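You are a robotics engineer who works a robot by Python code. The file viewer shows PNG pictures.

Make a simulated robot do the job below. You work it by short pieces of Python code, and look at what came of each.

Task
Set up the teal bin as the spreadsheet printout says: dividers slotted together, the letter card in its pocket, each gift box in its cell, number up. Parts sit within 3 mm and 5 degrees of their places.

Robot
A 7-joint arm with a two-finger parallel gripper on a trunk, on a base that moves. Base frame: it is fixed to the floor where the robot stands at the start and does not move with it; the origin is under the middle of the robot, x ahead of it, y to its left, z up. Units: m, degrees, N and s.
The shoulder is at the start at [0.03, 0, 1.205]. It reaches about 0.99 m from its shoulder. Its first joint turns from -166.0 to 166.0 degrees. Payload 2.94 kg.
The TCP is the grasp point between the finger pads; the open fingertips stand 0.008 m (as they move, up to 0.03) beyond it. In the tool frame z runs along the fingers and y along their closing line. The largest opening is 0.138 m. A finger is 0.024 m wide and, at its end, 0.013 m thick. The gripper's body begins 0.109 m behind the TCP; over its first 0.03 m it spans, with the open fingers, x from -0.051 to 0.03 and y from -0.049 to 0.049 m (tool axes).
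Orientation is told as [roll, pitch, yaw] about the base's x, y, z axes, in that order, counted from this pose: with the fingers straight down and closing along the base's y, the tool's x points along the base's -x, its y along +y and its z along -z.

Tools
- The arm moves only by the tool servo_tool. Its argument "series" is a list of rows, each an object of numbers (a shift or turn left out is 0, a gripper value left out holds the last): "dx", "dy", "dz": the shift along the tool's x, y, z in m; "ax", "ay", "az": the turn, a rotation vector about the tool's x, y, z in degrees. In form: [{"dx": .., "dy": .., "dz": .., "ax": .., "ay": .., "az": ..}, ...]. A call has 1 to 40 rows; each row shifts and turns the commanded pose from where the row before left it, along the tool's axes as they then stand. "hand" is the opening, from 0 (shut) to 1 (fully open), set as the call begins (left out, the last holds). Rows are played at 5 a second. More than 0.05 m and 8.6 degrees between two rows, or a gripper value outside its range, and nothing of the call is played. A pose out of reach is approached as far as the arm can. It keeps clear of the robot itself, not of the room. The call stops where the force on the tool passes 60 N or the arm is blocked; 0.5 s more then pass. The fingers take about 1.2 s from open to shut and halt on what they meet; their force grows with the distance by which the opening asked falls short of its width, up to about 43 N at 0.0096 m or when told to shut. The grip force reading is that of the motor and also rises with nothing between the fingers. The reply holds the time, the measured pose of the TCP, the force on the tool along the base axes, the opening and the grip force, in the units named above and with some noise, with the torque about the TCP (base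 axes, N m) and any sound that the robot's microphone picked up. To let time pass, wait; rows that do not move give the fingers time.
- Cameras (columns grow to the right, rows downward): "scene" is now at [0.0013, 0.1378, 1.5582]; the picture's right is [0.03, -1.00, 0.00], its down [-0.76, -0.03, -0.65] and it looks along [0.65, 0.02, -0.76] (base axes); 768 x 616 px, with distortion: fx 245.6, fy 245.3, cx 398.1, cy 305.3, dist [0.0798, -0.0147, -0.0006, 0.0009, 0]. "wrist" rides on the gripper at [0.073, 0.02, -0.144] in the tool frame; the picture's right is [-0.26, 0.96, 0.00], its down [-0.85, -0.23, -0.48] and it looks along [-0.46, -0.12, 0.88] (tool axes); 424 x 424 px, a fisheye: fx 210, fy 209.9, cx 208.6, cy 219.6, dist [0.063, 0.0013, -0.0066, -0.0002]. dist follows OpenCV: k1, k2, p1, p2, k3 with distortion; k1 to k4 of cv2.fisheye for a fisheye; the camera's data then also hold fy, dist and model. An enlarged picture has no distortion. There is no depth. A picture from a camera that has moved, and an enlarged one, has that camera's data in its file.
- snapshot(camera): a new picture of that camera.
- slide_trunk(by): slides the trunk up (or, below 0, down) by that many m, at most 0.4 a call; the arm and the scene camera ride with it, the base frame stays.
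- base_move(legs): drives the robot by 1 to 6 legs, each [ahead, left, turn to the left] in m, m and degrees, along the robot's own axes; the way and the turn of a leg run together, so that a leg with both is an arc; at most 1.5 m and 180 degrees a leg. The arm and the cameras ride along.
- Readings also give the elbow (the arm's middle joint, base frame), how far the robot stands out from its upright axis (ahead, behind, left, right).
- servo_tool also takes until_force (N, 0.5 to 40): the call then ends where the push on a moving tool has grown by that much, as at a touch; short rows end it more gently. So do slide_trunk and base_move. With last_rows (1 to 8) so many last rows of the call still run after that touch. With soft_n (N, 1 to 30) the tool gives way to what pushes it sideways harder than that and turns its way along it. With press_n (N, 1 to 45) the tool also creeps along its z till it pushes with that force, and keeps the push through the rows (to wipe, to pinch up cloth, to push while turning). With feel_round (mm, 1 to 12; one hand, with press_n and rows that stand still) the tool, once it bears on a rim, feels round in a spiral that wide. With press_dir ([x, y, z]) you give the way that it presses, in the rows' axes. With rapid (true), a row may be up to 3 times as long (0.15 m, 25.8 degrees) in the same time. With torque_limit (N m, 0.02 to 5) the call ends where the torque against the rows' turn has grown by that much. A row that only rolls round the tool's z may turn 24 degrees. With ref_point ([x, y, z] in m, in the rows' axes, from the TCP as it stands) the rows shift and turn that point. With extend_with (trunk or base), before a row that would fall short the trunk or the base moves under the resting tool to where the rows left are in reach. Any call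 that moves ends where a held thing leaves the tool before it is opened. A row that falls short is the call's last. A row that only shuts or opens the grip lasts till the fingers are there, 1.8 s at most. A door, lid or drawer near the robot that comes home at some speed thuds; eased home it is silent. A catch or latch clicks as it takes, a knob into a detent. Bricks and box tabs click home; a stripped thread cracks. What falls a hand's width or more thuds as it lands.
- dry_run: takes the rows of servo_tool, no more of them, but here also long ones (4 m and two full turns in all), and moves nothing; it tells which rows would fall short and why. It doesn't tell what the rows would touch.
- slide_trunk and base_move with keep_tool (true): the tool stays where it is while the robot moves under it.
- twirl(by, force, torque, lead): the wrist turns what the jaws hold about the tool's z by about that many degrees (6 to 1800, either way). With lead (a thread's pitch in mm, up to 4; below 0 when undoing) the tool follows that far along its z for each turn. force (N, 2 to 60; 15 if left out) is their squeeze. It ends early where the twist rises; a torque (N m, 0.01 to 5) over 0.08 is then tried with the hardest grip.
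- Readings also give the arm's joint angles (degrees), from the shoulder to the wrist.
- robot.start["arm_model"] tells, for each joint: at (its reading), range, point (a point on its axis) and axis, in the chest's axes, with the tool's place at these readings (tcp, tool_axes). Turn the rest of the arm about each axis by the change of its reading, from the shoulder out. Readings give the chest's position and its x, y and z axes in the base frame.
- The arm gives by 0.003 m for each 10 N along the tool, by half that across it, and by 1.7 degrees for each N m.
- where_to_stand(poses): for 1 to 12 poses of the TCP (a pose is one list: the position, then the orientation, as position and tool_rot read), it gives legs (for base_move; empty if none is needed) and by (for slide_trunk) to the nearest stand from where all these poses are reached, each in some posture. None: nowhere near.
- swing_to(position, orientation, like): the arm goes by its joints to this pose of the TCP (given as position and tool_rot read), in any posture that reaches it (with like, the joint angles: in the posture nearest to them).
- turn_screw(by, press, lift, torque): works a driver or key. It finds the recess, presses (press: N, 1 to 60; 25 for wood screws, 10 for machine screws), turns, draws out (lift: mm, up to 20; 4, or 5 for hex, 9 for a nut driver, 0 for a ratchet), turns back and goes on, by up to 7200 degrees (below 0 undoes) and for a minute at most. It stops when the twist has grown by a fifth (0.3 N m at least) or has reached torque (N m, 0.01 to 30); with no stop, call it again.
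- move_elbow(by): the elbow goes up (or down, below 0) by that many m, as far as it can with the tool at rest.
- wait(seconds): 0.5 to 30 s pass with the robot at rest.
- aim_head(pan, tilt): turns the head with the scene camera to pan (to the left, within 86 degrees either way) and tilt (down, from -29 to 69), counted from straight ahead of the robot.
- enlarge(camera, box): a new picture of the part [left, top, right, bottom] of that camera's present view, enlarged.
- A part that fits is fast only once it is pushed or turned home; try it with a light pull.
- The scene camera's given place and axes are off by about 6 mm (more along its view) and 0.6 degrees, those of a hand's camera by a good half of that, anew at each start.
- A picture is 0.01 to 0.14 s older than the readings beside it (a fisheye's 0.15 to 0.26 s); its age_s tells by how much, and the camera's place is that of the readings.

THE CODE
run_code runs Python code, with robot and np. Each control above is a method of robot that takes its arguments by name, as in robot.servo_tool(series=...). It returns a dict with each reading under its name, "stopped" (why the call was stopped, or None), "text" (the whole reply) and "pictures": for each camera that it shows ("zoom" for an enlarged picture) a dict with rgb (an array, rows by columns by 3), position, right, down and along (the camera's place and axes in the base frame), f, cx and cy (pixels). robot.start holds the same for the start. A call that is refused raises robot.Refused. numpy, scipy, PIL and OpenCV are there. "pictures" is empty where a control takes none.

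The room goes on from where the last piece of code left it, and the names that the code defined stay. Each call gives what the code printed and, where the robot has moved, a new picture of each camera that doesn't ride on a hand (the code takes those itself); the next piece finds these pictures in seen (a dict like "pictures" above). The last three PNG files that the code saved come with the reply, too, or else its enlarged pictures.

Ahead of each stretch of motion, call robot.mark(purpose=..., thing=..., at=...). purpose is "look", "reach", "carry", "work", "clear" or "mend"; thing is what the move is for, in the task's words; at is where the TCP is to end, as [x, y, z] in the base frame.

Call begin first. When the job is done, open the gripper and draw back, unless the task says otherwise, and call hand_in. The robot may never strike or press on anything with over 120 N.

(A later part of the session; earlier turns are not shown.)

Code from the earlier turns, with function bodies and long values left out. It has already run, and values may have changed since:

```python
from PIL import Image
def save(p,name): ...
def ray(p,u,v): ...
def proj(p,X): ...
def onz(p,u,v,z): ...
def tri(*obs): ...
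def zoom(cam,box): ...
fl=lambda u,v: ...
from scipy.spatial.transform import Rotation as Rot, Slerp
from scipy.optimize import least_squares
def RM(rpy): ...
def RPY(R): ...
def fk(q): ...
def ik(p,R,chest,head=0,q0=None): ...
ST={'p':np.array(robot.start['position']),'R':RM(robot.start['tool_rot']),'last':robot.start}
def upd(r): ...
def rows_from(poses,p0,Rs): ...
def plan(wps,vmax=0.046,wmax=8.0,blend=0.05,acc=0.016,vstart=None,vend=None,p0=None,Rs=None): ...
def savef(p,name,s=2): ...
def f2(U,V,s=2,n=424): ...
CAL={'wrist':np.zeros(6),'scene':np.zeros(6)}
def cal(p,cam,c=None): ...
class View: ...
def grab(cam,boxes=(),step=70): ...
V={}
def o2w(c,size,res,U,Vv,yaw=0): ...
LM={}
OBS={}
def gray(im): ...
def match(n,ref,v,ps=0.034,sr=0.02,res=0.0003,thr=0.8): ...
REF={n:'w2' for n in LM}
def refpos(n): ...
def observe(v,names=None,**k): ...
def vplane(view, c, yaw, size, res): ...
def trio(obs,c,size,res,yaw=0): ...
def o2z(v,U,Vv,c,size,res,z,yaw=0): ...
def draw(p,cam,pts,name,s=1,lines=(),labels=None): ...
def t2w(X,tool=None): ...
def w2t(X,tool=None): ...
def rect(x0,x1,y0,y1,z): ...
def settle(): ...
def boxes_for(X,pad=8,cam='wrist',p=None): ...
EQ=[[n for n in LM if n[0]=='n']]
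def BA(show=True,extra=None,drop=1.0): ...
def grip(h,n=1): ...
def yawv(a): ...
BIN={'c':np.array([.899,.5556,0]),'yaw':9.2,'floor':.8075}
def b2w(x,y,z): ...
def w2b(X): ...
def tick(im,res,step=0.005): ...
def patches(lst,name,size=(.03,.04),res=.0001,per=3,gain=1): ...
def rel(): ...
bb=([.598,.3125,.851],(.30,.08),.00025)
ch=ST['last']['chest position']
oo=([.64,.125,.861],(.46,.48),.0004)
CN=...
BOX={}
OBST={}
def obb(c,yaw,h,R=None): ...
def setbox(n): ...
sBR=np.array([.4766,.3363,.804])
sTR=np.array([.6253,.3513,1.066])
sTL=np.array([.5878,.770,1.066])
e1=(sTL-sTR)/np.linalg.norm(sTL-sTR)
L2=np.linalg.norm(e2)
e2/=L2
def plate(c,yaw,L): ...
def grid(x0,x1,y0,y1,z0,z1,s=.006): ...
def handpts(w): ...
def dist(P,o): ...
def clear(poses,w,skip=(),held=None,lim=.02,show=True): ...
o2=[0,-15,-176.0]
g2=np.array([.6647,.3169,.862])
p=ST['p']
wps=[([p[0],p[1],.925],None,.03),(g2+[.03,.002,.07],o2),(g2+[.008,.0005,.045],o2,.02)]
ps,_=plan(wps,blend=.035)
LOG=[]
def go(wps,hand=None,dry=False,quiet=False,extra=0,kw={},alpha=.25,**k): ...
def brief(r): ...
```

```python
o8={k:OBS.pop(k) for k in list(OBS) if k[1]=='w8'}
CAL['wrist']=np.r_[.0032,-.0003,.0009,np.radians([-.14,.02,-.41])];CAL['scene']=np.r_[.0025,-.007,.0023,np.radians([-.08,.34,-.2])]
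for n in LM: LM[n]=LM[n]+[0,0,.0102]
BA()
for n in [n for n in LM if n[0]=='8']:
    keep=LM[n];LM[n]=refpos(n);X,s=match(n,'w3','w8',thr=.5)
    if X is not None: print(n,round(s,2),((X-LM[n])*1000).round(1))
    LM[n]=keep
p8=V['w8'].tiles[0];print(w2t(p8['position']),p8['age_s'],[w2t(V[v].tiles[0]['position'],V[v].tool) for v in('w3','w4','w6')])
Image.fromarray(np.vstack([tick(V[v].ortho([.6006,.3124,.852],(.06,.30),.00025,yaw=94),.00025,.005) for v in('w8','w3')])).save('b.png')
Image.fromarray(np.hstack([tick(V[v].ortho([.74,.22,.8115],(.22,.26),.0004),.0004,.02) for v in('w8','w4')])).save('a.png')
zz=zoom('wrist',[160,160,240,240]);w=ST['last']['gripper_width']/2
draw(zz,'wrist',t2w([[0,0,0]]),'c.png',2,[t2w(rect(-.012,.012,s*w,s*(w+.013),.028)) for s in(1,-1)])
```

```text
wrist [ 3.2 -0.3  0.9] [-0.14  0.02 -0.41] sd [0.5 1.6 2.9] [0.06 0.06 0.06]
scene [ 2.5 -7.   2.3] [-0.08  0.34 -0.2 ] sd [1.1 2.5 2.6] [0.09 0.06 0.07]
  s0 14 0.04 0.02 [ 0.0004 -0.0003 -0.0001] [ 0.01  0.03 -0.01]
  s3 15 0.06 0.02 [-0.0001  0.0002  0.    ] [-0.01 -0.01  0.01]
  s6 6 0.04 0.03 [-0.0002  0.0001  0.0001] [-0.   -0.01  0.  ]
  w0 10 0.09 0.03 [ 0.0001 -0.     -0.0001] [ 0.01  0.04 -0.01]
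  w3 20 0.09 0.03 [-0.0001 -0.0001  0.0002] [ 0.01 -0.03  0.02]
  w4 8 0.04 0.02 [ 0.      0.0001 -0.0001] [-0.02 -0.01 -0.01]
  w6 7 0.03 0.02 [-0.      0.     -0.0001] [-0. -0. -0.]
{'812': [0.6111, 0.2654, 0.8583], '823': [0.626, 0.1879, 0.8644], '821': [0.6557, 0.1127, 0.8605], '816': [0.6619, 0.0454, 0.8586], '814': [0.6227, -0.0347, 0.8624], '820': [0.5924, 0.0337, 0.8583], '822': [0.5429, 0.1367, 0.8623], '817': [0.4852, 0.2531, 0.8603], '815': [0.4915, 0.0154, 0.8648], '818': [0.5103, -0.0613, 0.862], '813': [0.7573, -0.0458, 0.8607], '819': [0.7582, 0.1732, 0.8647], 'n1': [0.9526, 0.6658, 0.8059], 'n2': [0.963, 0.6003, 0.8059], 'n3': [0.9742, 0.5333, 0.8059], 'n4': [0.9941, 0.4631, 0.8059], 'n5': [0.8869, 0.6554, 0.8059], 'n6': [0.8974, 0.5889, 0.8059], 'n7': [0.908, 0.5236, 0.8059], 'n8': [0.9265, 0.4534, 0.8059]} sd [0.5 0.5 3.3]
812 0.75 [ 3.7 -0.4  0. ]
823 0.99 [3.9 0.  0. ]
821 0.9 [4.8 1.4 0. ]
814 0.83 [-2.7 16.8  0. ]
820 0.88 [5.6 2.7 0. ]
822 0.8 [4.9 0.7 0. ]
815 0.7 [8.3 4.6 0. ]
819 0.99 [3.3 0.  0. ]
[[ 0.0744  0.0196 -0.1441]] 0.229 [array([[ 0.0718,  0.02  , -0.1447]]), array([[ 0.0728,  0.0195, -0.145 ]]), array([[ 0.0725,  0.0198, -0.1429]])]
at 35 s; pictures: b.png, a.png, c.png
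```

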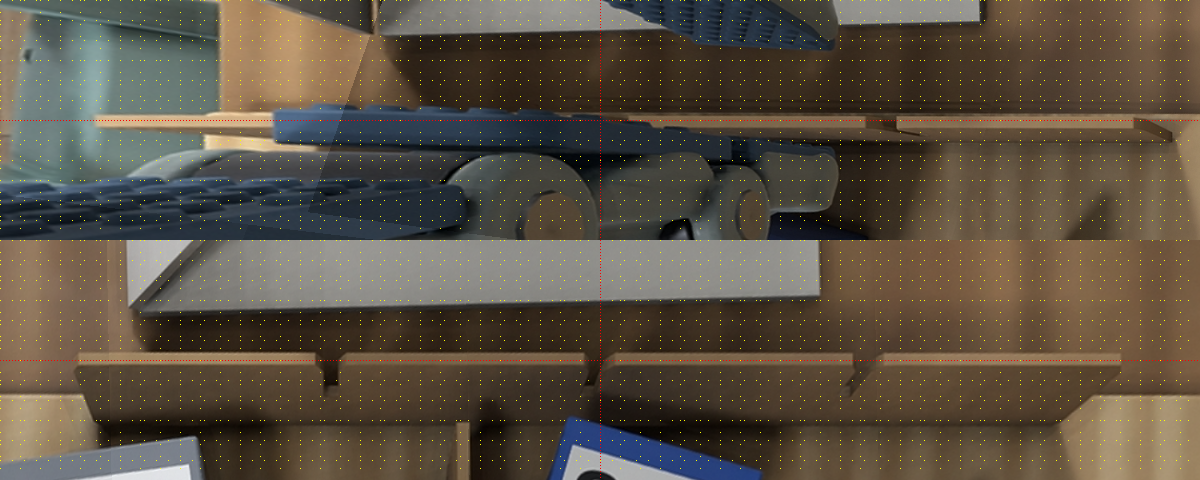

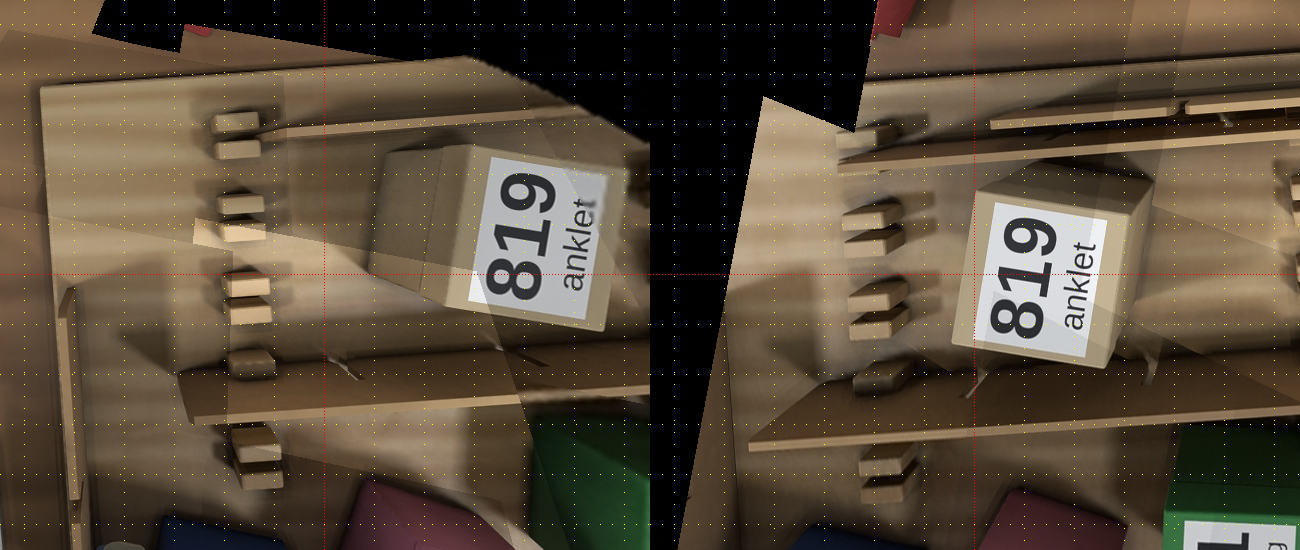

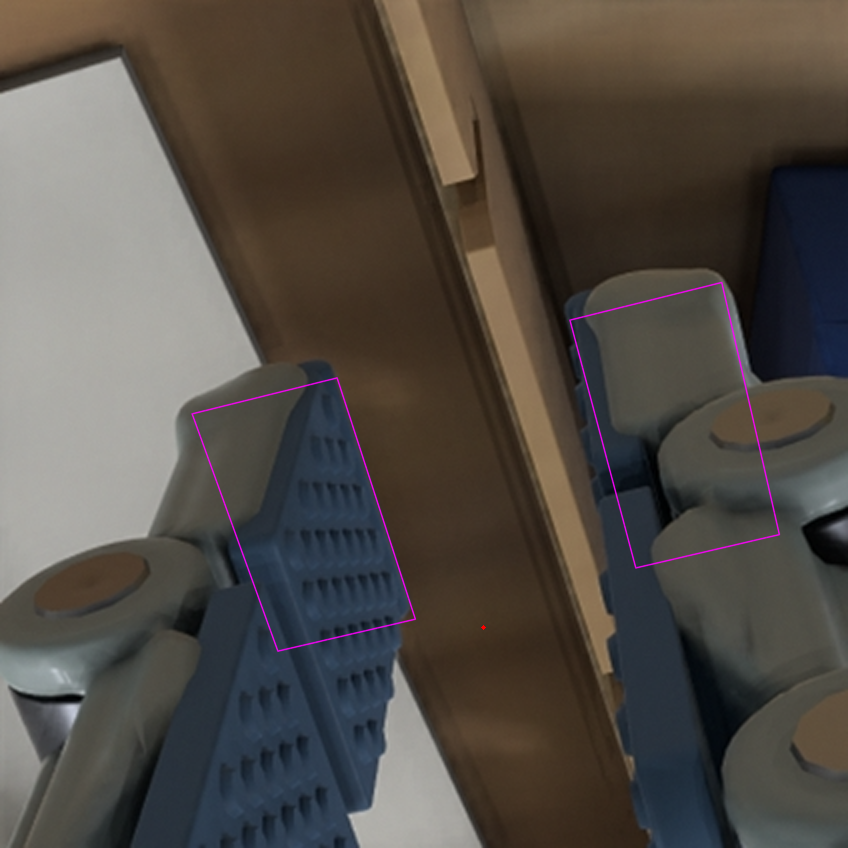

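```python
def camR(p): return np.stack([p['right'],p['down'],p['along']],1)
rs=[];ts=[]
for v in ('w0','w3','w4','w5','w6','w7','w8'):
    p=V[v].cam0();tp,tR=V[v].tool;Rc=tR.T@camR(p);rs.append(Rc);ts.append(tR.T@(p['position']-tp))
Rm=Rot.from_matrix(rs).mean().as_matrix();tm=np.mean(ts,0);print(tm,Rm)
for v,Rc,t in zip(('w0','w3','w4','w5','w6','w7','w8'),rs,ts):
    tR=V[v].tool[1];print(v,'tool',((t-tm)*1000).round(1),'world',(tR@(t-tm)*1000).round(1),np.degrees(Rot.from_matrix(Rc@Rm.T).as_rotvec()).round(2))
TC={'t':tm.copy(),'R':Rm.copy()}
def ttool(v):
    p=V[v].cam0() if isinstance(v,str) else cal(v,'wrist');R=camR(p)@TC['R'].T;return p['position']-R@TC['t'],R
def tortho(v,c,size,res):
    # plane of constant tool z; picture up = tool +x, right = tool +y
    n0,n1=int(round(size[0]/res)),int(round(size[1]/res));i,j=np.meshgrid(np.arange(n0)-(n0-1)/2,np.arange(n1)-(n1-1)/2,indexing='ij')
    X=np.array(c)+np.stack([-i*res,j*res,0*i],-1);p,R=ttool(v);return V[v].sample(X@R.T+p)
V['w8'].tiles.append(zz)
Image.fromarray(np.hstack([tick(tortho(v,[0.005,0,.028],(.05,.04),.0001),.0001) for v in('w4','w8','w6')])).save('a.png')
Image.fromarray(np.hstack([tick(tortho(v,[0.09,0,.008],(.17,.02),.00015),.00015) for v in('w5','w6','w7')])).save('b.png')
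```

```text
[ 0.0717  0.0231 -0.1434] [[-0.2565 -0.8496 -0.4609]
 [ 0.9665 -0.2239 -0.1253]
 [ 0.0033 -0.4776  0.8786]]
w0 tool [-0.7  0.2  0.2] world [ 0.7  0.2 -0.2] [ 0.16 -0.1   0.02]
w3 tool [-1.  -0.1 -0.3] world [1.  0.3 0.3] [-0.05 -0.03 -0.  ]
w4 tool [-0.  -0.6 -0.7] world [-0.6 -0.1  0.7] [-0.08 -0.13  0.07]
w5 tool [ 0.7  0.7 -1.3] world [0.6 0.8 1.3] [-0.05 -0.   -0.09]
w6 tool [-0.3 -0.3  1.5] world [-0.3 -0.3 -1.5] [-0.07 -0.07  0.01]
w7 tool [-0.5  0.6  0.2] world [ 0.6 -0.4 -0.2] [0.04 0.19 0.07]
w8 tool [ 1.7 -0.5  0.3] world [ 1.5  0.6 -0.7] [ 0.04  0.14 -0.08]
at 35 s; pictures: a.png, b.png
```

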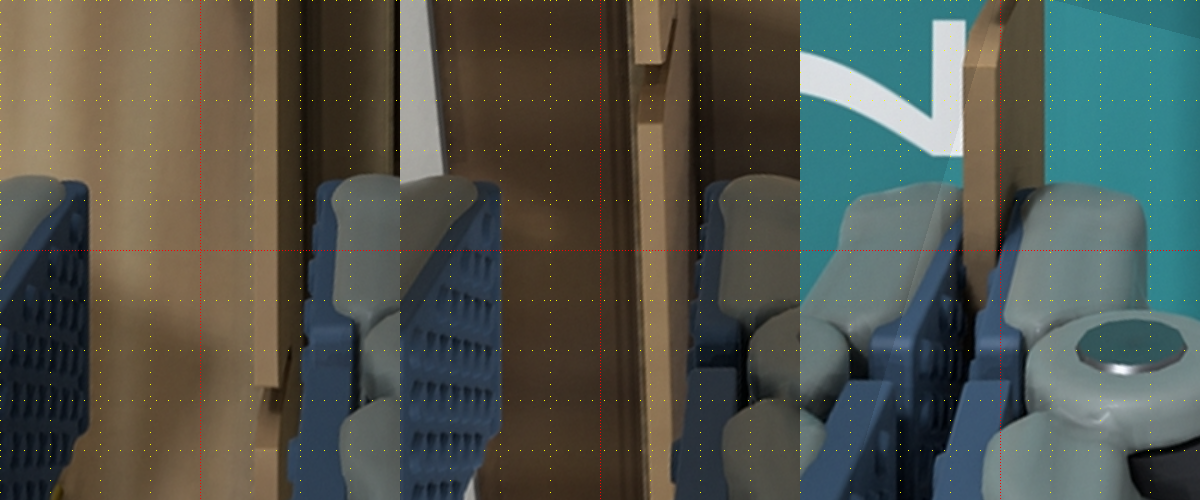

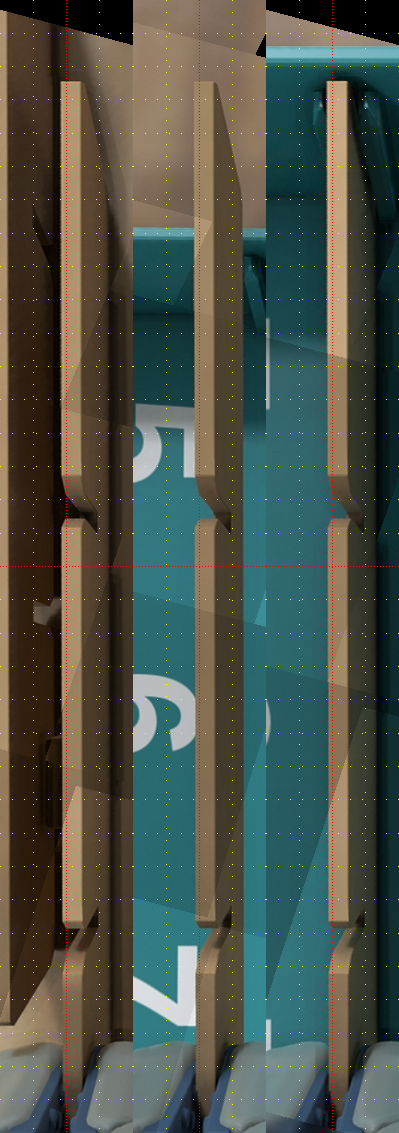

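```python
observe('w5',[n for n in LM if n[0]=='8'],thr=.95);observe('w7',[n for n in LM if n[0]=='n'],thr=.95);observe('w8',[n for n in LM if n[0]=='8'],thr=.95)
wv=[v for v in sorted({k[1] for k in OBS}) if v[0]=='w']
raw=[(V[v].tool[1].T@(V[v].tiles[0]['position']-V[v].tool[0]),V[v].tool[1].T@camR(V[v].tiles[0])) for v in wv]
NOM={'t':np.mean([a for a,b in raw],0),'R':Rot.from_matrix([b for a,b in raw]).mean().as_matrix()}
def mixpose(v,wp,wr):
    t=dict(V[v].tiles[0])
    if V[v].cam=='wrist':
        tp,tR=V[v].tool;p2=tp+tR@NOM['t'];R2=tR@NOM['R'];R1=camR(t)
        t['position']=t['position']+wp*(p2-t['position']);R=Rot.from_rotvec(wr*Rot.from_matrix(R2@R1.T).as_rotvec()).as_matrix()@R1
        t['right'],t['down'],t['along']=R.T
    return t
def test(wp,wr,sp=.0007,sr=.08):
    names=[n for n in LM if sum(1 for k in OBS if k[0]==n)>=2];vs=sorted({k[1] for k in OBS})
    T={v:mixpose(v,wp,wr) for v in vs};byv={v:[n for n in names if (n,v) in OBS] for v in vs}
    x0=np.r_[CAL['wrist'],CAL['scene'],np.zeros(6*len(vs)),np.concatenate([LM[n] for n in names])]
    def f(x):
        c={'wrist':x[:6],'scene':x[6:12]};L=dict(zip(names,x[12+6*len(vs):].reshape(-1,3)));r=[]
        for i,v in enumerate(vs):
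            dv=x[12+6*i:18+6*i];r.append(dv/np.r_[[sp]*3,[np.radians(sr)]*3])
            p=cal(T[v],V[v].cam,c[V[v].cam]+dv);r.append((proj(p,np.array([L[n] for n in byv[v]]))-np.array([OBS[n,v] for n in byv[v]])).ravel()/.05)
        r.append(c['wrist']/np.r_[[.003]*3,[np.radians(.35)]*3]);r.append(c['scene']/np.r_[.006,.006,.009,[np.radians(.6)]*3])
        z=[L[n][2] for n in EQ[0]];r.append((np.array(z)-np.mean(z))/.0001)
        return np.concatenate(r)
    s=least_squares(f,x0,loss='soft_l1',f_scale=2,x_scale=1e-3)
    print(wp,wr,'cost',round(s.cost,1),'wrist',(s.x[:3]*1000).round(1),np.degrees(s.x[3:6]).round(2),'floor',s.x[-1].round(4))
    for i,v in enumerate(vs): print('    ',v,(camR(T[v])@s.x[12+6*i:15+6*i]*1000).round(1),np.degrees(camR(T[v])@s.x[15+6*i:18+6*i]).round(2))
test(0,0);test(1,1)
```

```text
w5 823:1.00 816:0.96 819:0.96
w7 n2:0.98 n5:0.97 n6:0.99
w8 823:0.99 819:0.99
0 0 cost 617.5 wrist [4.1 0.5 3.4] [-0.1  -0.06 -0.27] floor 0.8055
     s0 [ 0.1  0.6 -0. ] [-0.02 -0.03  0.04]
     s3 [ 0.  -0.5  0.1] [ 0.01  0.02 -0.01]
     s6 [ 0.  -0.1 -0.1] [ 0.01  0.01 -0.03]
     w0 [0.2 0.4 0.2] [ 0.04 -0.03  0.1 ]
     w3 [-0.2 -0.6 -0.8] [ 0.02 -0.   -0.  ]
     w4 [-0.5  2.6  0.4] [-0.19  0.01 -0.01]
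     w5 [  9.3 -24.   -4.4] [ 6.89  3.35 -2.66]
     w6 [-0.1 -0.2  0.7] [-0.03 -0.   -0.02]
     w7 [-0.1  0.9 -0.1] [0.02 0.03 0.2 ]
     w8 [-0.4  0.1  0.1] [ 0.    0.01 -0.03]
1 1 cost 614.3 wrist [3.5 1.3 1.3] [-0.16 -0.05 -0.27] floor 0.8083
     s0 [ 0.2  0.6 -0.1] [-0.02 -0.02  0.03]
     s3 [-0.1 -0.5  0.2] [ 0.01  0.02 -0.  ]
     s6 [-0.  -0.1 -0.1] [ 0.01  0.01 -0.03]
     w0 [0.2 0.3 0.5] [-0.04 -0.07  0.11]
     w3 [-0.1 -0.1 -0.3] [0.1  0.01 0.03]
     w4 [-1.  2.  1.] [-0.18 -0.02 -0.05]
     w5 [  9.7 -24.4  -2.9] [ 7.11  3.25 -2.64]
     w6 [-0.3 -0.5 -0.2] [-0.05  0.   -0.01]
     w7 [-0.1  1.1  0.5] [0.05 0.03 0.17]
     w8 [-0.   0.  -0.5] [ 0.01 -0.03 -0.02]
at 35 s; pictures: none, as the robot has not moved
```

```python
for n in ('823','816','819'): print(n,proj(V['w5'].cam0(),LM[n])[0]-OBS[n,'w5'],OBS[n,'w5'])
for n in ('823','816','819'):
    if np.linalg.norm(proj(V['w5'].cam0(),LM[n])[0]-OBS[n,'w5'])>3: OBS.pop((n,'w5'))
test(0,0);test(1,1)
```

```text
823 [-12.6205  -6.0263] [-15.4541 114.4418]
816 [0.3668 0.3491] [ 48.0904 230.1639]
819 [-0.1164  0.9007] [77.8563 51.6665]
0 0 cost 19.1 wrist [ 3.3 -1.5  4.8] [-0.12  0.05 -0.29] floor 0.8028
     s0 [-0.2  0.2  0.1] [-0.03 -0.01  0.02]
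     s3 [ 0.2 -0.2 -0. ] [ 0.01  0.01 -0.  ]
     s6 [ 0.1 -0.  -0.1] [ 0.01 -0.   -0.01]
     w0 [-0.   0.1  0.3] [ 0.03 -0.    0.04]
     w3 [ 0.2 -0.7 -0.8] [-0.02  0.   -0.04]
     w4 [0.2 0.5 0.1] [-0.03  0.05 -0.03]
     w5 [-0.1  0.  -0.1] [ 0.02 -0.01  0.02]
     w6 [ 0.2 -0.5  0.7] [-0.02 -0.01 -0.06]
     w7 [ 0.3  0.6 -0.1] [ 0.01 -0.    0.17]
     w8 [-0.9 -0.1 -0.2] [-0.   -0.01 -0.07]
1 1 cost 20.0 wrist [ 2.8 -0.4  2.4] [-0.16  0.05 -0.31] floor 0.8056
     s0 [-0.1  0.1  0.1] [-0.03 -0.    0.01]
     s3 [ 0.1 -0.2 -0. ] [ 0.01  0.01 -0.  ]
     s6 [ 0.  0. -0.] [ 0.01 -0.   -0.01]
     w0 [-0.1  0.   0.6] [-0.04 -0.04  0.04]
     w3 [ 0.2 -0.2 -0.5] [ 0.07  0.01 -0.03]
     w4 [-0.3 -0.1  0.2] [-0.05  0.06 -0.09]
     w5 [0.3 0.4 0.8] [ 0.06 -0.03  0.1 ]
     w6 [-0.  -0.8 -0.5] [-0.05 -0.01 -0.06]
     w7 [0.3 0.9 0.2] [0.04 0.   0.12]
     w8 [-0.7 -0.1 -1. ] [ 0.02 -0.05 -0.06]
at 35 s; pictures: none, as the robot has not moved
```

```python
for k in list(OBS):
    if k[1] in('w5','w7','w8'): OBS.pop(k)
TC['t']=TC['t']-[0,.0005,0]
def bias(v):
    # reading minus camera-derived tool, for a view
    p,R=ttool(v);return V[v].tool[0]-p,np.degrees(Rot.from_matrix(V[v].tool[1]@R.T).as_rotvec())
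print(bias('w8'))
ex,ey=yawv(4.0);c2=np.array([.6006,.3124,0])+.0037*ex-.0005*ey
g2=c2+(.057+.028*np.sin(np.radians(15)))*ex+[0,0,.862]+bias('w8')[0]*[1,1,0];print(g2)
go([(g2+[.003,0,.02],o2,.015),(g2,o2,.01)],blend=.01,extra=1)
grip(0);brief(settle())
V['w9']=grab('wrist',[[130,60,260,320]],step=80);save(V['w9'].tiles[0],'a.png')
Image.fromarray(tick(V['w9'].ortho([c2[0],c2[1],.852],(.06,.30),.00025,yaw=94),.00025,.005)).save('b.png');print(bias('w9'))
```

```text
(array([-0.0018, -0.0001,  0.0009]), array([-0.0653,  0.1349, -0.0696]))
[0.6666 0.3166 0.862 ]
t 36.7 pos [0.6651, 0.3173, 0.8625] rot [0.0, -15.4, -176.2] F [0.5, -0.3, 0.9] T [0.0, 0.01, 0.01] w 0.0204 g 0.1 stop 
   err mm [-1.5  0.7  0.5] deg [-0.03  0.4  -0.2 ] rows 6
t 37.7 pos [0.6649, 0.3173, 0.8625] rot [0.0, -15.4, -176.2] F [-0.1, -0.05, 0.12] T [0.02, 0.0, -0.02] w 0.0026 g 39.9 stop 
t 38.2 pos [0.6649, 0.3173, 0.8625] rot [0.0, -15.4, -176.2] F [0.32, -0.18, 0.25] T [0.01, -0.03, 0.04] w 0.0026 g 40.1 stop 
(array([-0.0016, -0.0012,  0.0012]), array([-0.1024,  0.0549, -0.1159]))
at 38 s; pictures: scene, a.png, b.png
```

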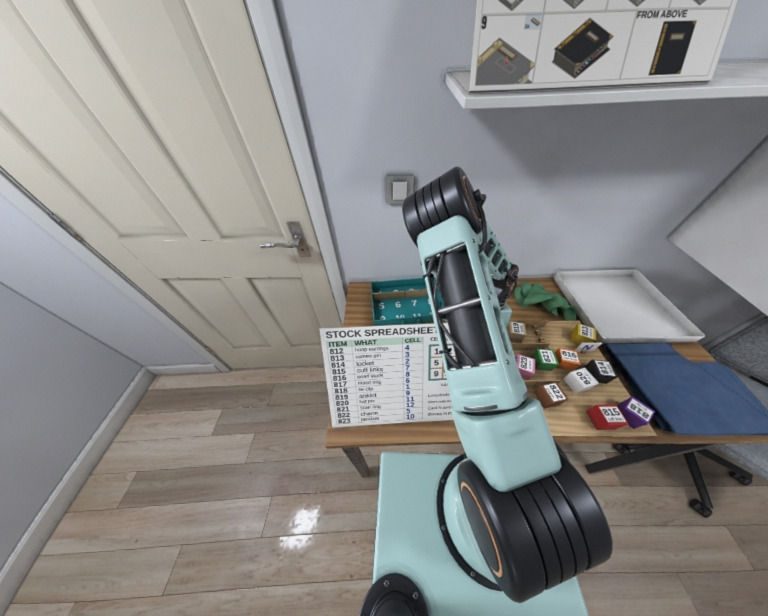

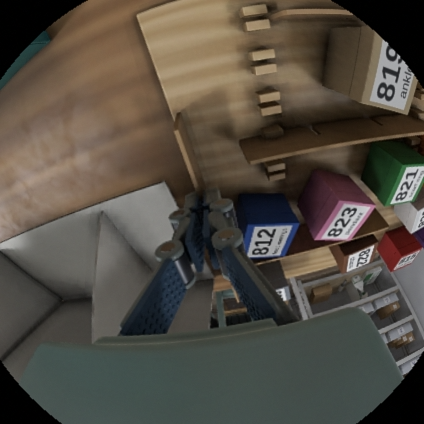

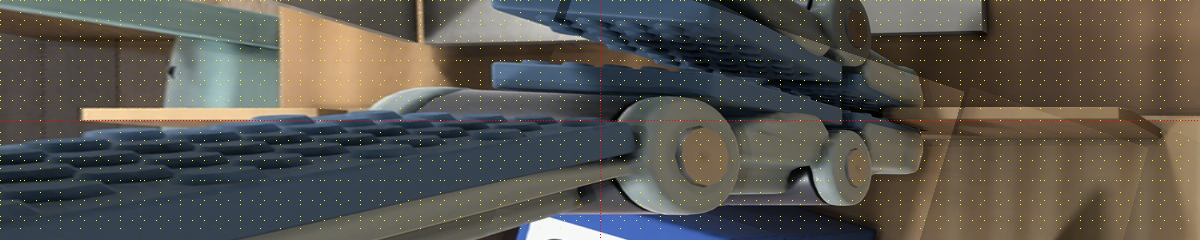

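```python
def frame(c,yaw): return np.array(c,float),Rot.from_euler('z',yaw,degrees=True).as_matrix()
def inhand(v,c,yaw):
    p,R=ttool(v);c,Ro=frame(c,yaw);return R.T@(c-p),R.T@Ro
def toolfor(ih,c,yaw):
    c,Ro=frame(c,yaw);R=Ro@ih[1].T;return c-R@ih[0],R
def heldpts(ih,L,h=.04,t=.003): return grid(-L/2,L/2,-t/2,t/2,-h,0)@ih[1].T+ih[0]
# object frame: origin at the middle of the top edge, x along the divider
IH=inhand('w9',np.r_[(c2+.0015*ey)[:2],.8515],4.0);print(IH[0])
OBST.pop('long2')
def setbin():
    for n,(x,yy,hx,hy) in {'binN':(-.1,0,.0015,.135),'binF':(.1,0,.0015,.135),'binL':(0,.134,.1,.0015),'binR':(0,-.134,.1,.0015)}.items(): OBST[n]=obb(b2w(x,yy,.825),BIN['yaw'],[hx,hy,.0215])
setbin();OBST['red']=obb([.905,.27,.82],0,[.075,.065,.035]);OBST['green']=obb([.92,.03,.82],0,[.08,.1,.03])
pf,Rf=toolfor(IH,b2w(-.0333,0,.846),BIN['yaw']+90);of=RPY(Rf).round(2).tolist();print(pf,of)
p=ST['cp'];o=RPY(ST['cR'])
wps=[(p+[.004,0,.085],o,.03),([.77,.345,.955],[0,-15.3,-135]),(pf+[0,0,.095],of),(pf+[0,0,.053],of,.02)]
ps=go(wps,dry=True,blend=.045);c=clear(ps,.003,held=heldpts(IH,.261),lim=.025)
```

```text
[-0.0577  0.0006  0.026 ]
[0.8595 0.6128 0.8558] [-0.1, -15.34, -80.86]
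18 rows every row is in reach
clear mm [(('held', 'binR'), (np.float64(12.7), 17)), (('held', 'binL'), (np.float64(12.7), 17)), (('held', 'shortF'), (np.float64(14.4), 1)), (('held', '812'), (np.float64(15.1), 0)), (('fing', '812'), (np.float64(17.3), 0)), (('held', '817'), (np.float64(20.1), 1)), (('body', 'sheet'), (np.float64(22.6), 2))] of 18
at 38 s; pictures: scene
```

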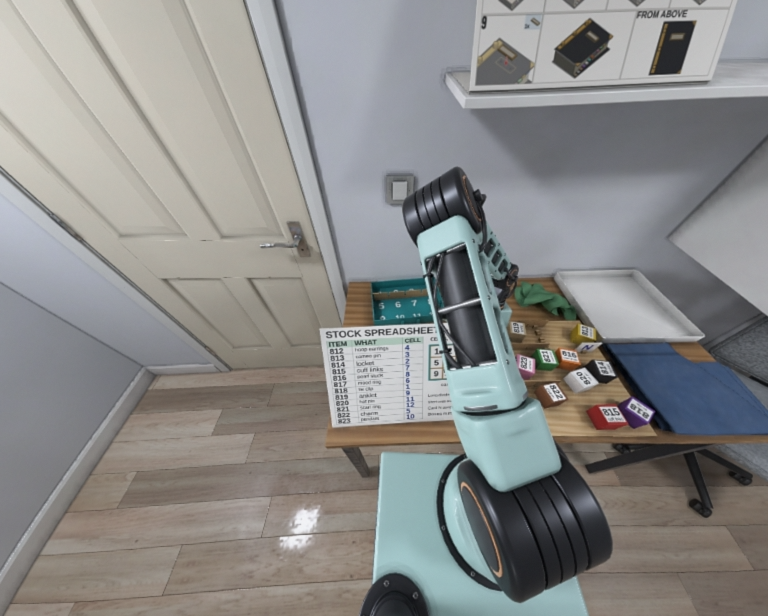

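```python
robot.mark(purpose='carry',thing='second long divider to the near ribs of the teal bin',at=pf.tolist())
go(wps,blend=.045);brief(settle());print(ST['last']['joint angles'])
V['w10']=grab('wrist',[[70,30,340,320]],step=80);save(V['w10'].tiles[0],'a.png')
V['s10']=grab('scene',[[362,265,452,330]],step=90);save(V['s10'].tiles[1],'c.png')
NUM={n:w2b(LM[n]) for n in LM if n[0]=='n'}
def binfit(v,thr=.93):
    # bin pose as this view sees it, from the floor numbers (template from the first sharp view)
    A_=[];B_=[]
    for n in NUM:
        keep=LM[n];LM[n]=refpos(n);X,s=match(n,REF[n],v,thr=thr,sr=.012);d=None if X is None else X-LM[n];LM[n]=keep
        if X is not None:
            uv=proj(V[v].cam0(),X)[0]
            if 0<uv[0]<V[v].tiles[0]['rgb'].shape[1] and 0<uv[1]: A_.append(NUM[n][:2]);B_.append((LM[n]+d)[:2])
    A_=np.array(A_);B_=np.array(B_)
    if len(A_)<2: print(v,'too few',len(A_));return None
    a=A_-A_.mean(0);b=B_-B_.mean(0);th=np.arctan2((a[:,0]*b[:,1]-a[:,1]*b[:,0]).sum(),(a*b).sum());R=np.array([[np.cos(th),-np.sin(th)],[np.sin(th),np.cos(th)]])
    c=B_.mean(0)-R@A_.mean(0);print(v,len(A_),'bin',c.round(4),np.degrees(th).round(2),'res',(np.abs(b-a@R.T).max()*1000).round(2),'scale',((b*(a@R.T)).sum()/(a*a).sum()).round(4))
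    return np.r_[c,0],np.degrees(th)
for v in('w6','s6','w7','s7','s8','s10','w10'): bf=binfit(v)
print(bias('w10'))
p,R=ttool('w10');print('div',w2b(p+R@IH[0]),Rot.from_matrix(R@IH[1]).as_euler('xyz',degrees=True))
```

```text
t 42.4 pos [0.8599, 0.6132, 0.9094] rot [0.0, -15.1, -81.0] F [0.0, -0.4, 0.1] T [0.08, 0.03, 0.0] w 0.0026 g 39.7 stop 
   err mm [0.4 0.4 0.6] deg [ 0.25 -0.06 -0.11] rows 18
t 42.9 pos [0.8599, 0.6129, 0.9092] rot [0.0, -15.4, -81.0] F [-0.15, 0.53, -0.46] T [0.01, 0.05, -0.02] w 0.0026 g 40.0 stop 
[-38.7, 64.1, -29.6, 66.2, 13.6, 58.0, 97.2]
w6 5 bin [0.9026 0.5556] 9.15 res 0.22 scale 0.999
s6 6 bin [0.9028 0.5552] 9.11 res 0.28 scale 1.0011
w7 5 bin [0.9025 0.5547] 8.84 res 0.35 scale 1.0024
s7 3 bin [0.9028 0.5544] 8.92 res 0.27 scale 1.0027
s8 3 bin [0.9029 0.5545] 8.95 res 0.27 scale 1.0028
s10 too few 0
w10 6 bin [0.9025 0.5548] 9.05 res 0.57 scale 1.0002
(array([ 0.0002, -0.0005, -0.0001]), array([ 0.0748, -0.1072, -0.0375]))
div [-0.0331  0.0006  0.8996] [ 0.0193  0.1187 99.1218]
at 43 s; pictures: scene, a.png, c.png
```

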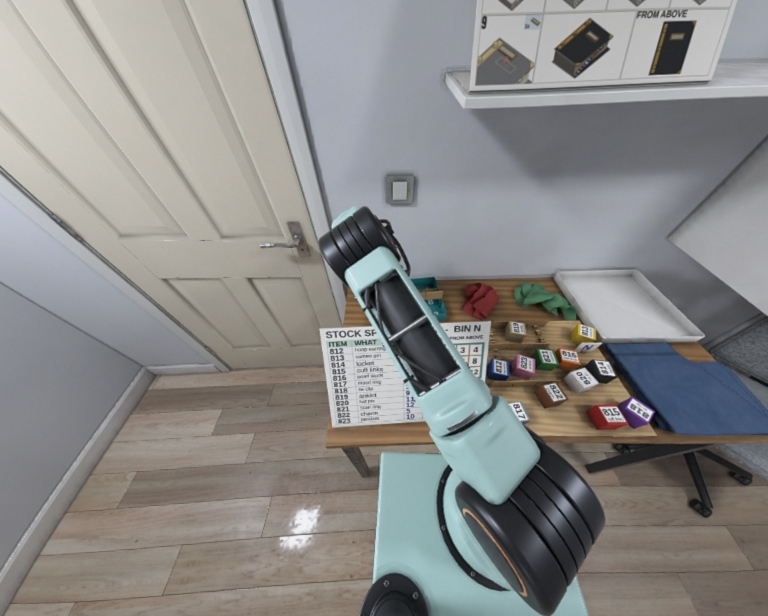

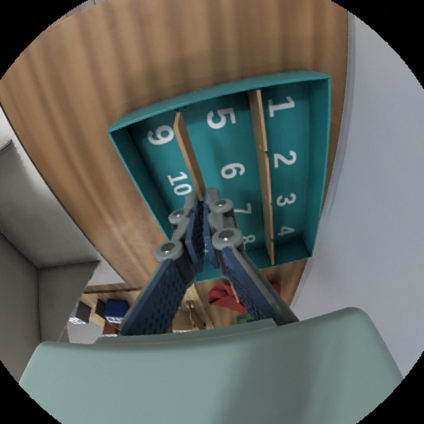

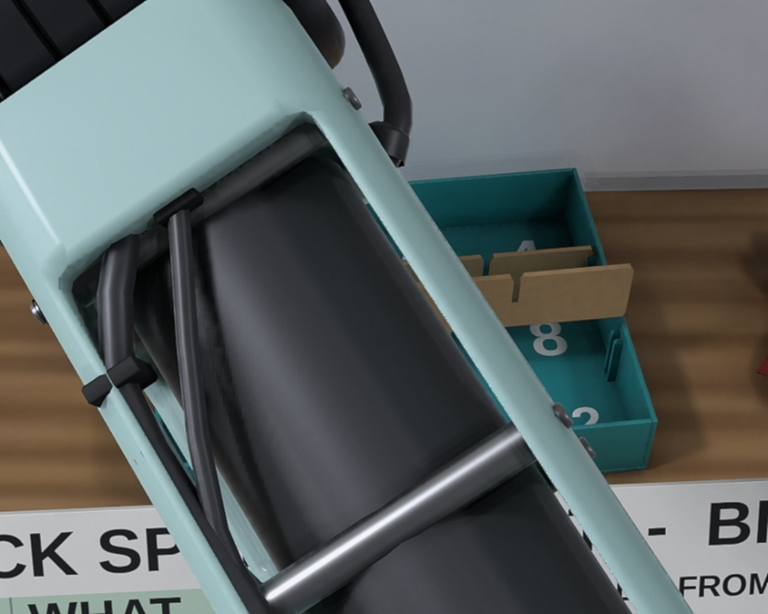

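```python
def binfit(v,thr=.93):
    A_=[];B_=[]
    for n in NUM:
        keep=LM[n];LM[n]=refpos(n);X,s=match(n,REF[n],v,thr=thr,sr=.012);LM[n]=keep
        if X is not None:
            uv=proj(V[v].cam0(),X)[0]
            if 0<uv[0]<V[v].tiles[0]['rgb'].shape[1] and 0<uv[1]: A_.append(NUM[n][:2]);B_.append(X[:2])
    A_=np.array(A_);B_=np.array(B_)
    if len(A_)<2: print(v,'too few',len(A_));return None
    a=A_-A_.mean(0);b=B_-B_.mean(0);th=np.arctan2((a[:,0]*b[:,1]-a[:,1]*b[:,0]).sum(),(a*b).sum());R=np.array([[np.cos(th),-np.sin(th)],[np.sin(th),np.cos(th)]])
    c=B_.mean(0)-R@A_.mean(0);print(v,len(A_),'bin',c.round(4),np.degrees(th).round(2),'res',(np.abs(b-a@R.T).max()*1000).round(2),'scale',((b*(a@R.T)).sum()/(a*a).sum()).round(4))
    return np.r_[c,0],np.degrees(th)
for v in('w6','s6','w7','s8','w10'): bf=binfit(v)
BIN['c'],BIN['yaw']=bf;y=BIN['yaw'];setbin()
p,R=ttool('w10');dv=w2b(p+R@IH[0]);print('div',dv,Rot.from_matrix(R@IH[1]).as_euler('xyz',degrees=True))
patches([('w10',b2w(-.0333,.1306,dv[2]),y),('w10',b2w(-.0333,-.1306,dv[2]),y),('s10',b2w(-.0333,-.1306,dv[2]),y),
 ('w10',b2w(.0333,.1306,.846),y),('w10',b2w(.0333,-.1306,.846),y),('s10',b2w(.0333,-.1306,.846),y),
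 ('w10',b2w(-.1,.134,.8465),y),('w10',b2w(.1,.134,.8465),y),('s10',b2w(-.0333,-.1306,.843),y)],'a.png',gain=1.4)
```

```text
w6 5 bin [0.9029 0.5565] 9.22 res 0.06 scale 0.9993
s6 6 bin [0.9031 0.556 ] 9.23 res 0.17 scale 1.0012
w7 5 bin [0.9027 0.5555] 8.97 res 0.21 scale 1.0027
s8 3 bin [0.9031 0.5553] 9.15 res 0.14 scale 1.0019
w10 6 bin [0.9027 0.5554] 9.06 res 0.65 scale 1.0054
div [-0.0328  0.0016  0.8996] [ 0.0193  0.1187 99.1218]
at 43 s; pictures: a.png
```

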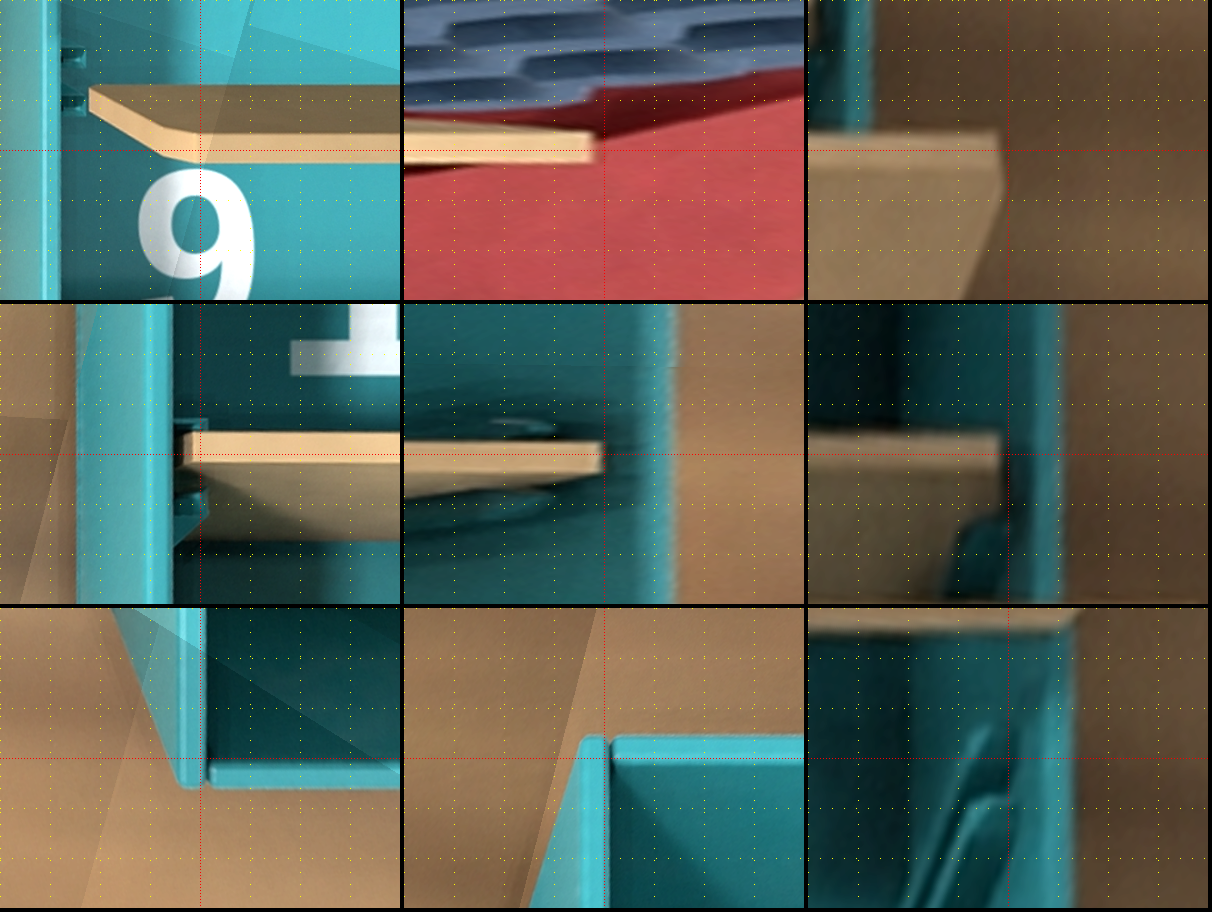

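```python
ex,ey=yawv(BIN['yaw']);t=ST['cp']-.0002*ex-.0002*ey;o=RPY(ST['cR']).tolist()
go([([t[0],t[1],.897],o,.005),([t[0],t[1],.851],o,.005)],blend=.002,kw=dict(until_force=5));print(rel())
brief(settle())
V['w11']=grab('wrist',[[120,60,340,320]],step=80);save(V['w11'].tiles[0],'a.png')
V['s11']=grab('scene',[[362,265,452,330]],step=90);save(V['s11'].tiles[1],'c.png')
bf=binfit('w11')
patches([('w11',b2w(-.0333,.1306,.846),y),('w11',b2w(-.0333,-.1306,.846),y),('s11',b2w(-.0333,-.1306,.846),y),
 ('w11',b2w(.0333,.1306,.846),y),('w11',b2w(.0333,-.1306,.846),y),('s11',b2w(.0333,-.1306,.846),y)],'b.png',gain=1.4)
```

```text
t 45.9 pos [0.8588, 0.613, 0.8572] rot [0.1, -15.4, -81.0] F [0.1, 0.7, 0.9] T [0.0, 0.03, 0.0] w 0.0026 g 40.3 stop stopped in row 12: the force on the tool changed by as much as was ask
   err mm [-0.6  0.3  0. ] deg [-0.09 -0.19 -0.06] rows 12
(array([-34.3,  63.8, 857.2]), array([  0.1, -15.4, -81. ]))
t 46.4 pos [0.8588, 0.613, 0.8572] rot [0.1, -15.4, -81.0] F [0.3, 0.12, 0.18] T [-0.02, -0.01, -0.01] w 0.0026 g 39.9 stop 
w11 3 bin [0.903  0.5554] 9.12 res 0.73 scale 1.0058
at 46 s; pictures: scene, a.png, c.png, b.png
```

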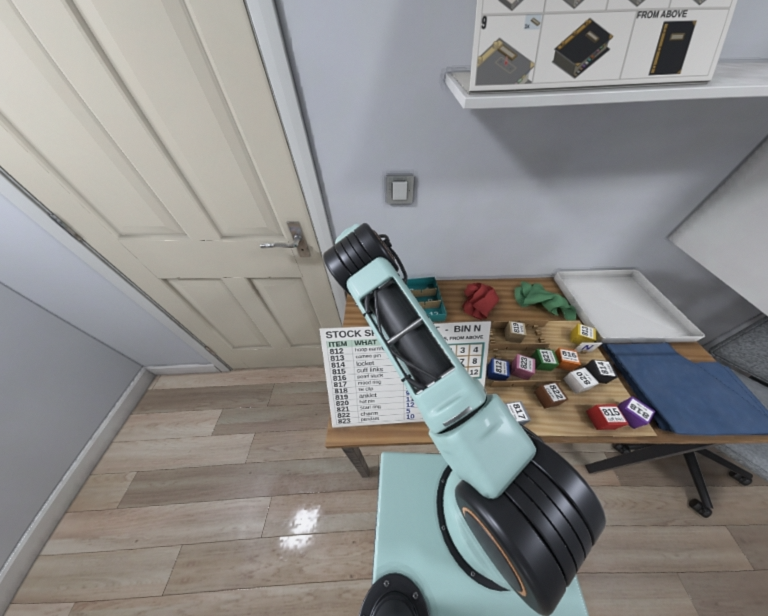

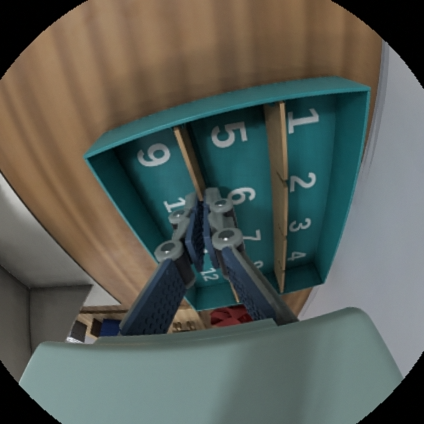

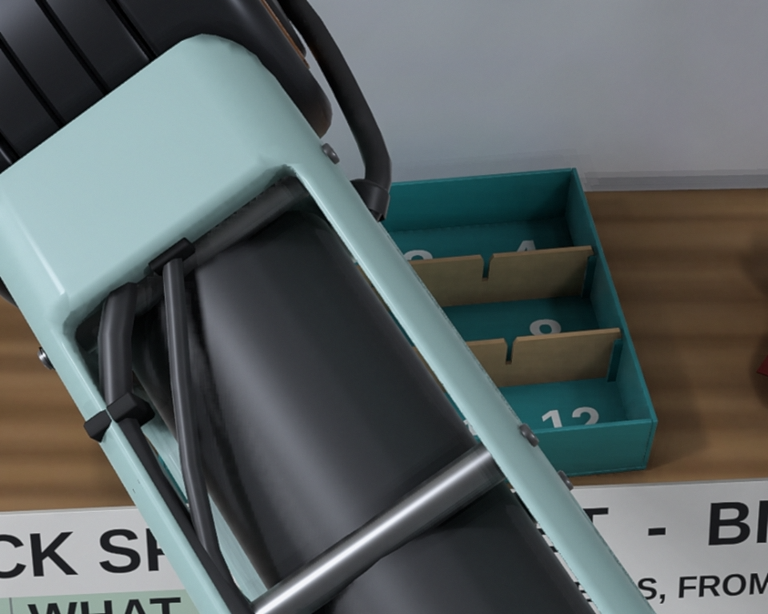

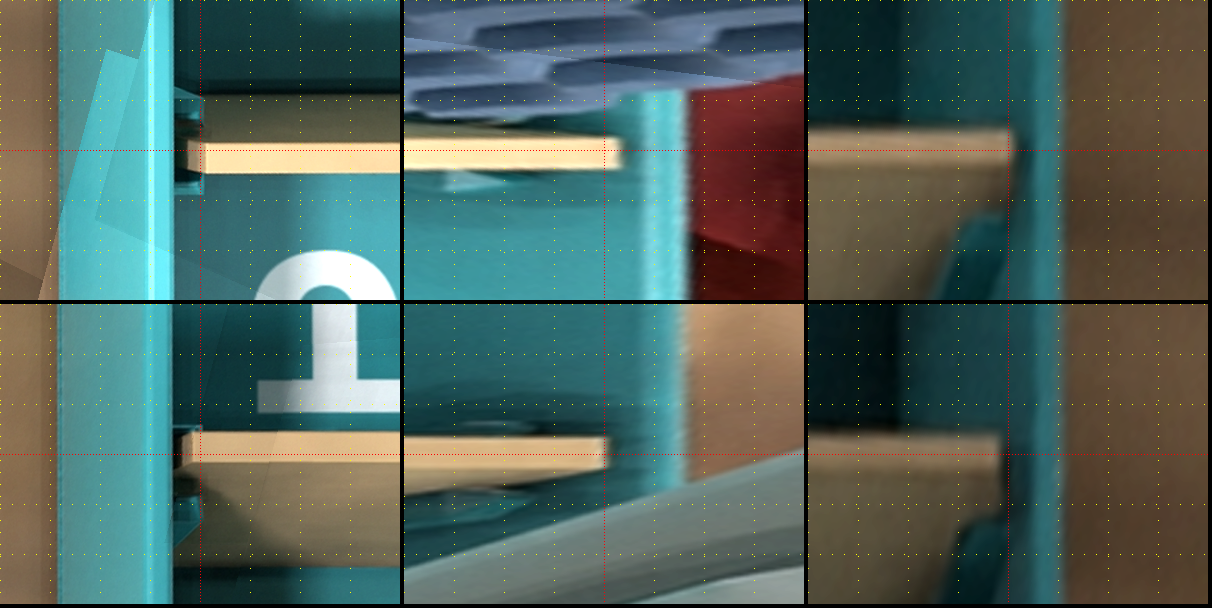

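```python
ims=[]
for c in ([.706,.178,.852],[.798,.151,.852],[.5745,.1965,.852]):
    for v in (('w3','s3','w4') if c[0]>.6 else ('w3','s3','s0')): ims.append(tick(V[v].ortho(c,(.026,.22),.00018,yaw=4.3),.00018,.005))
Image.fromarray(np.vstack([np.pad(i,((0,3),(0,0),(0,0))) for i in ims])).save('a.png');print(ims[0].shape)
Image.fromarray(np.vstack([tick(V[v].ortho([.70,-.032,.858],(.09,.10),.0002,yaw=4.3),.0002,.01) for v in('w3','s0')])).save('b.png')
Image.fromarray(np.vstack([tick(V[v].ortho(b2w(-.112,0,.84),(.06,.12),.00015,yaw=y),.00015,.01) for v in('w3','s3')])).save('c.png')
```

```text
(144, 1222, 3)
at 46 s; pictures: a.png, b.png, c.png
```

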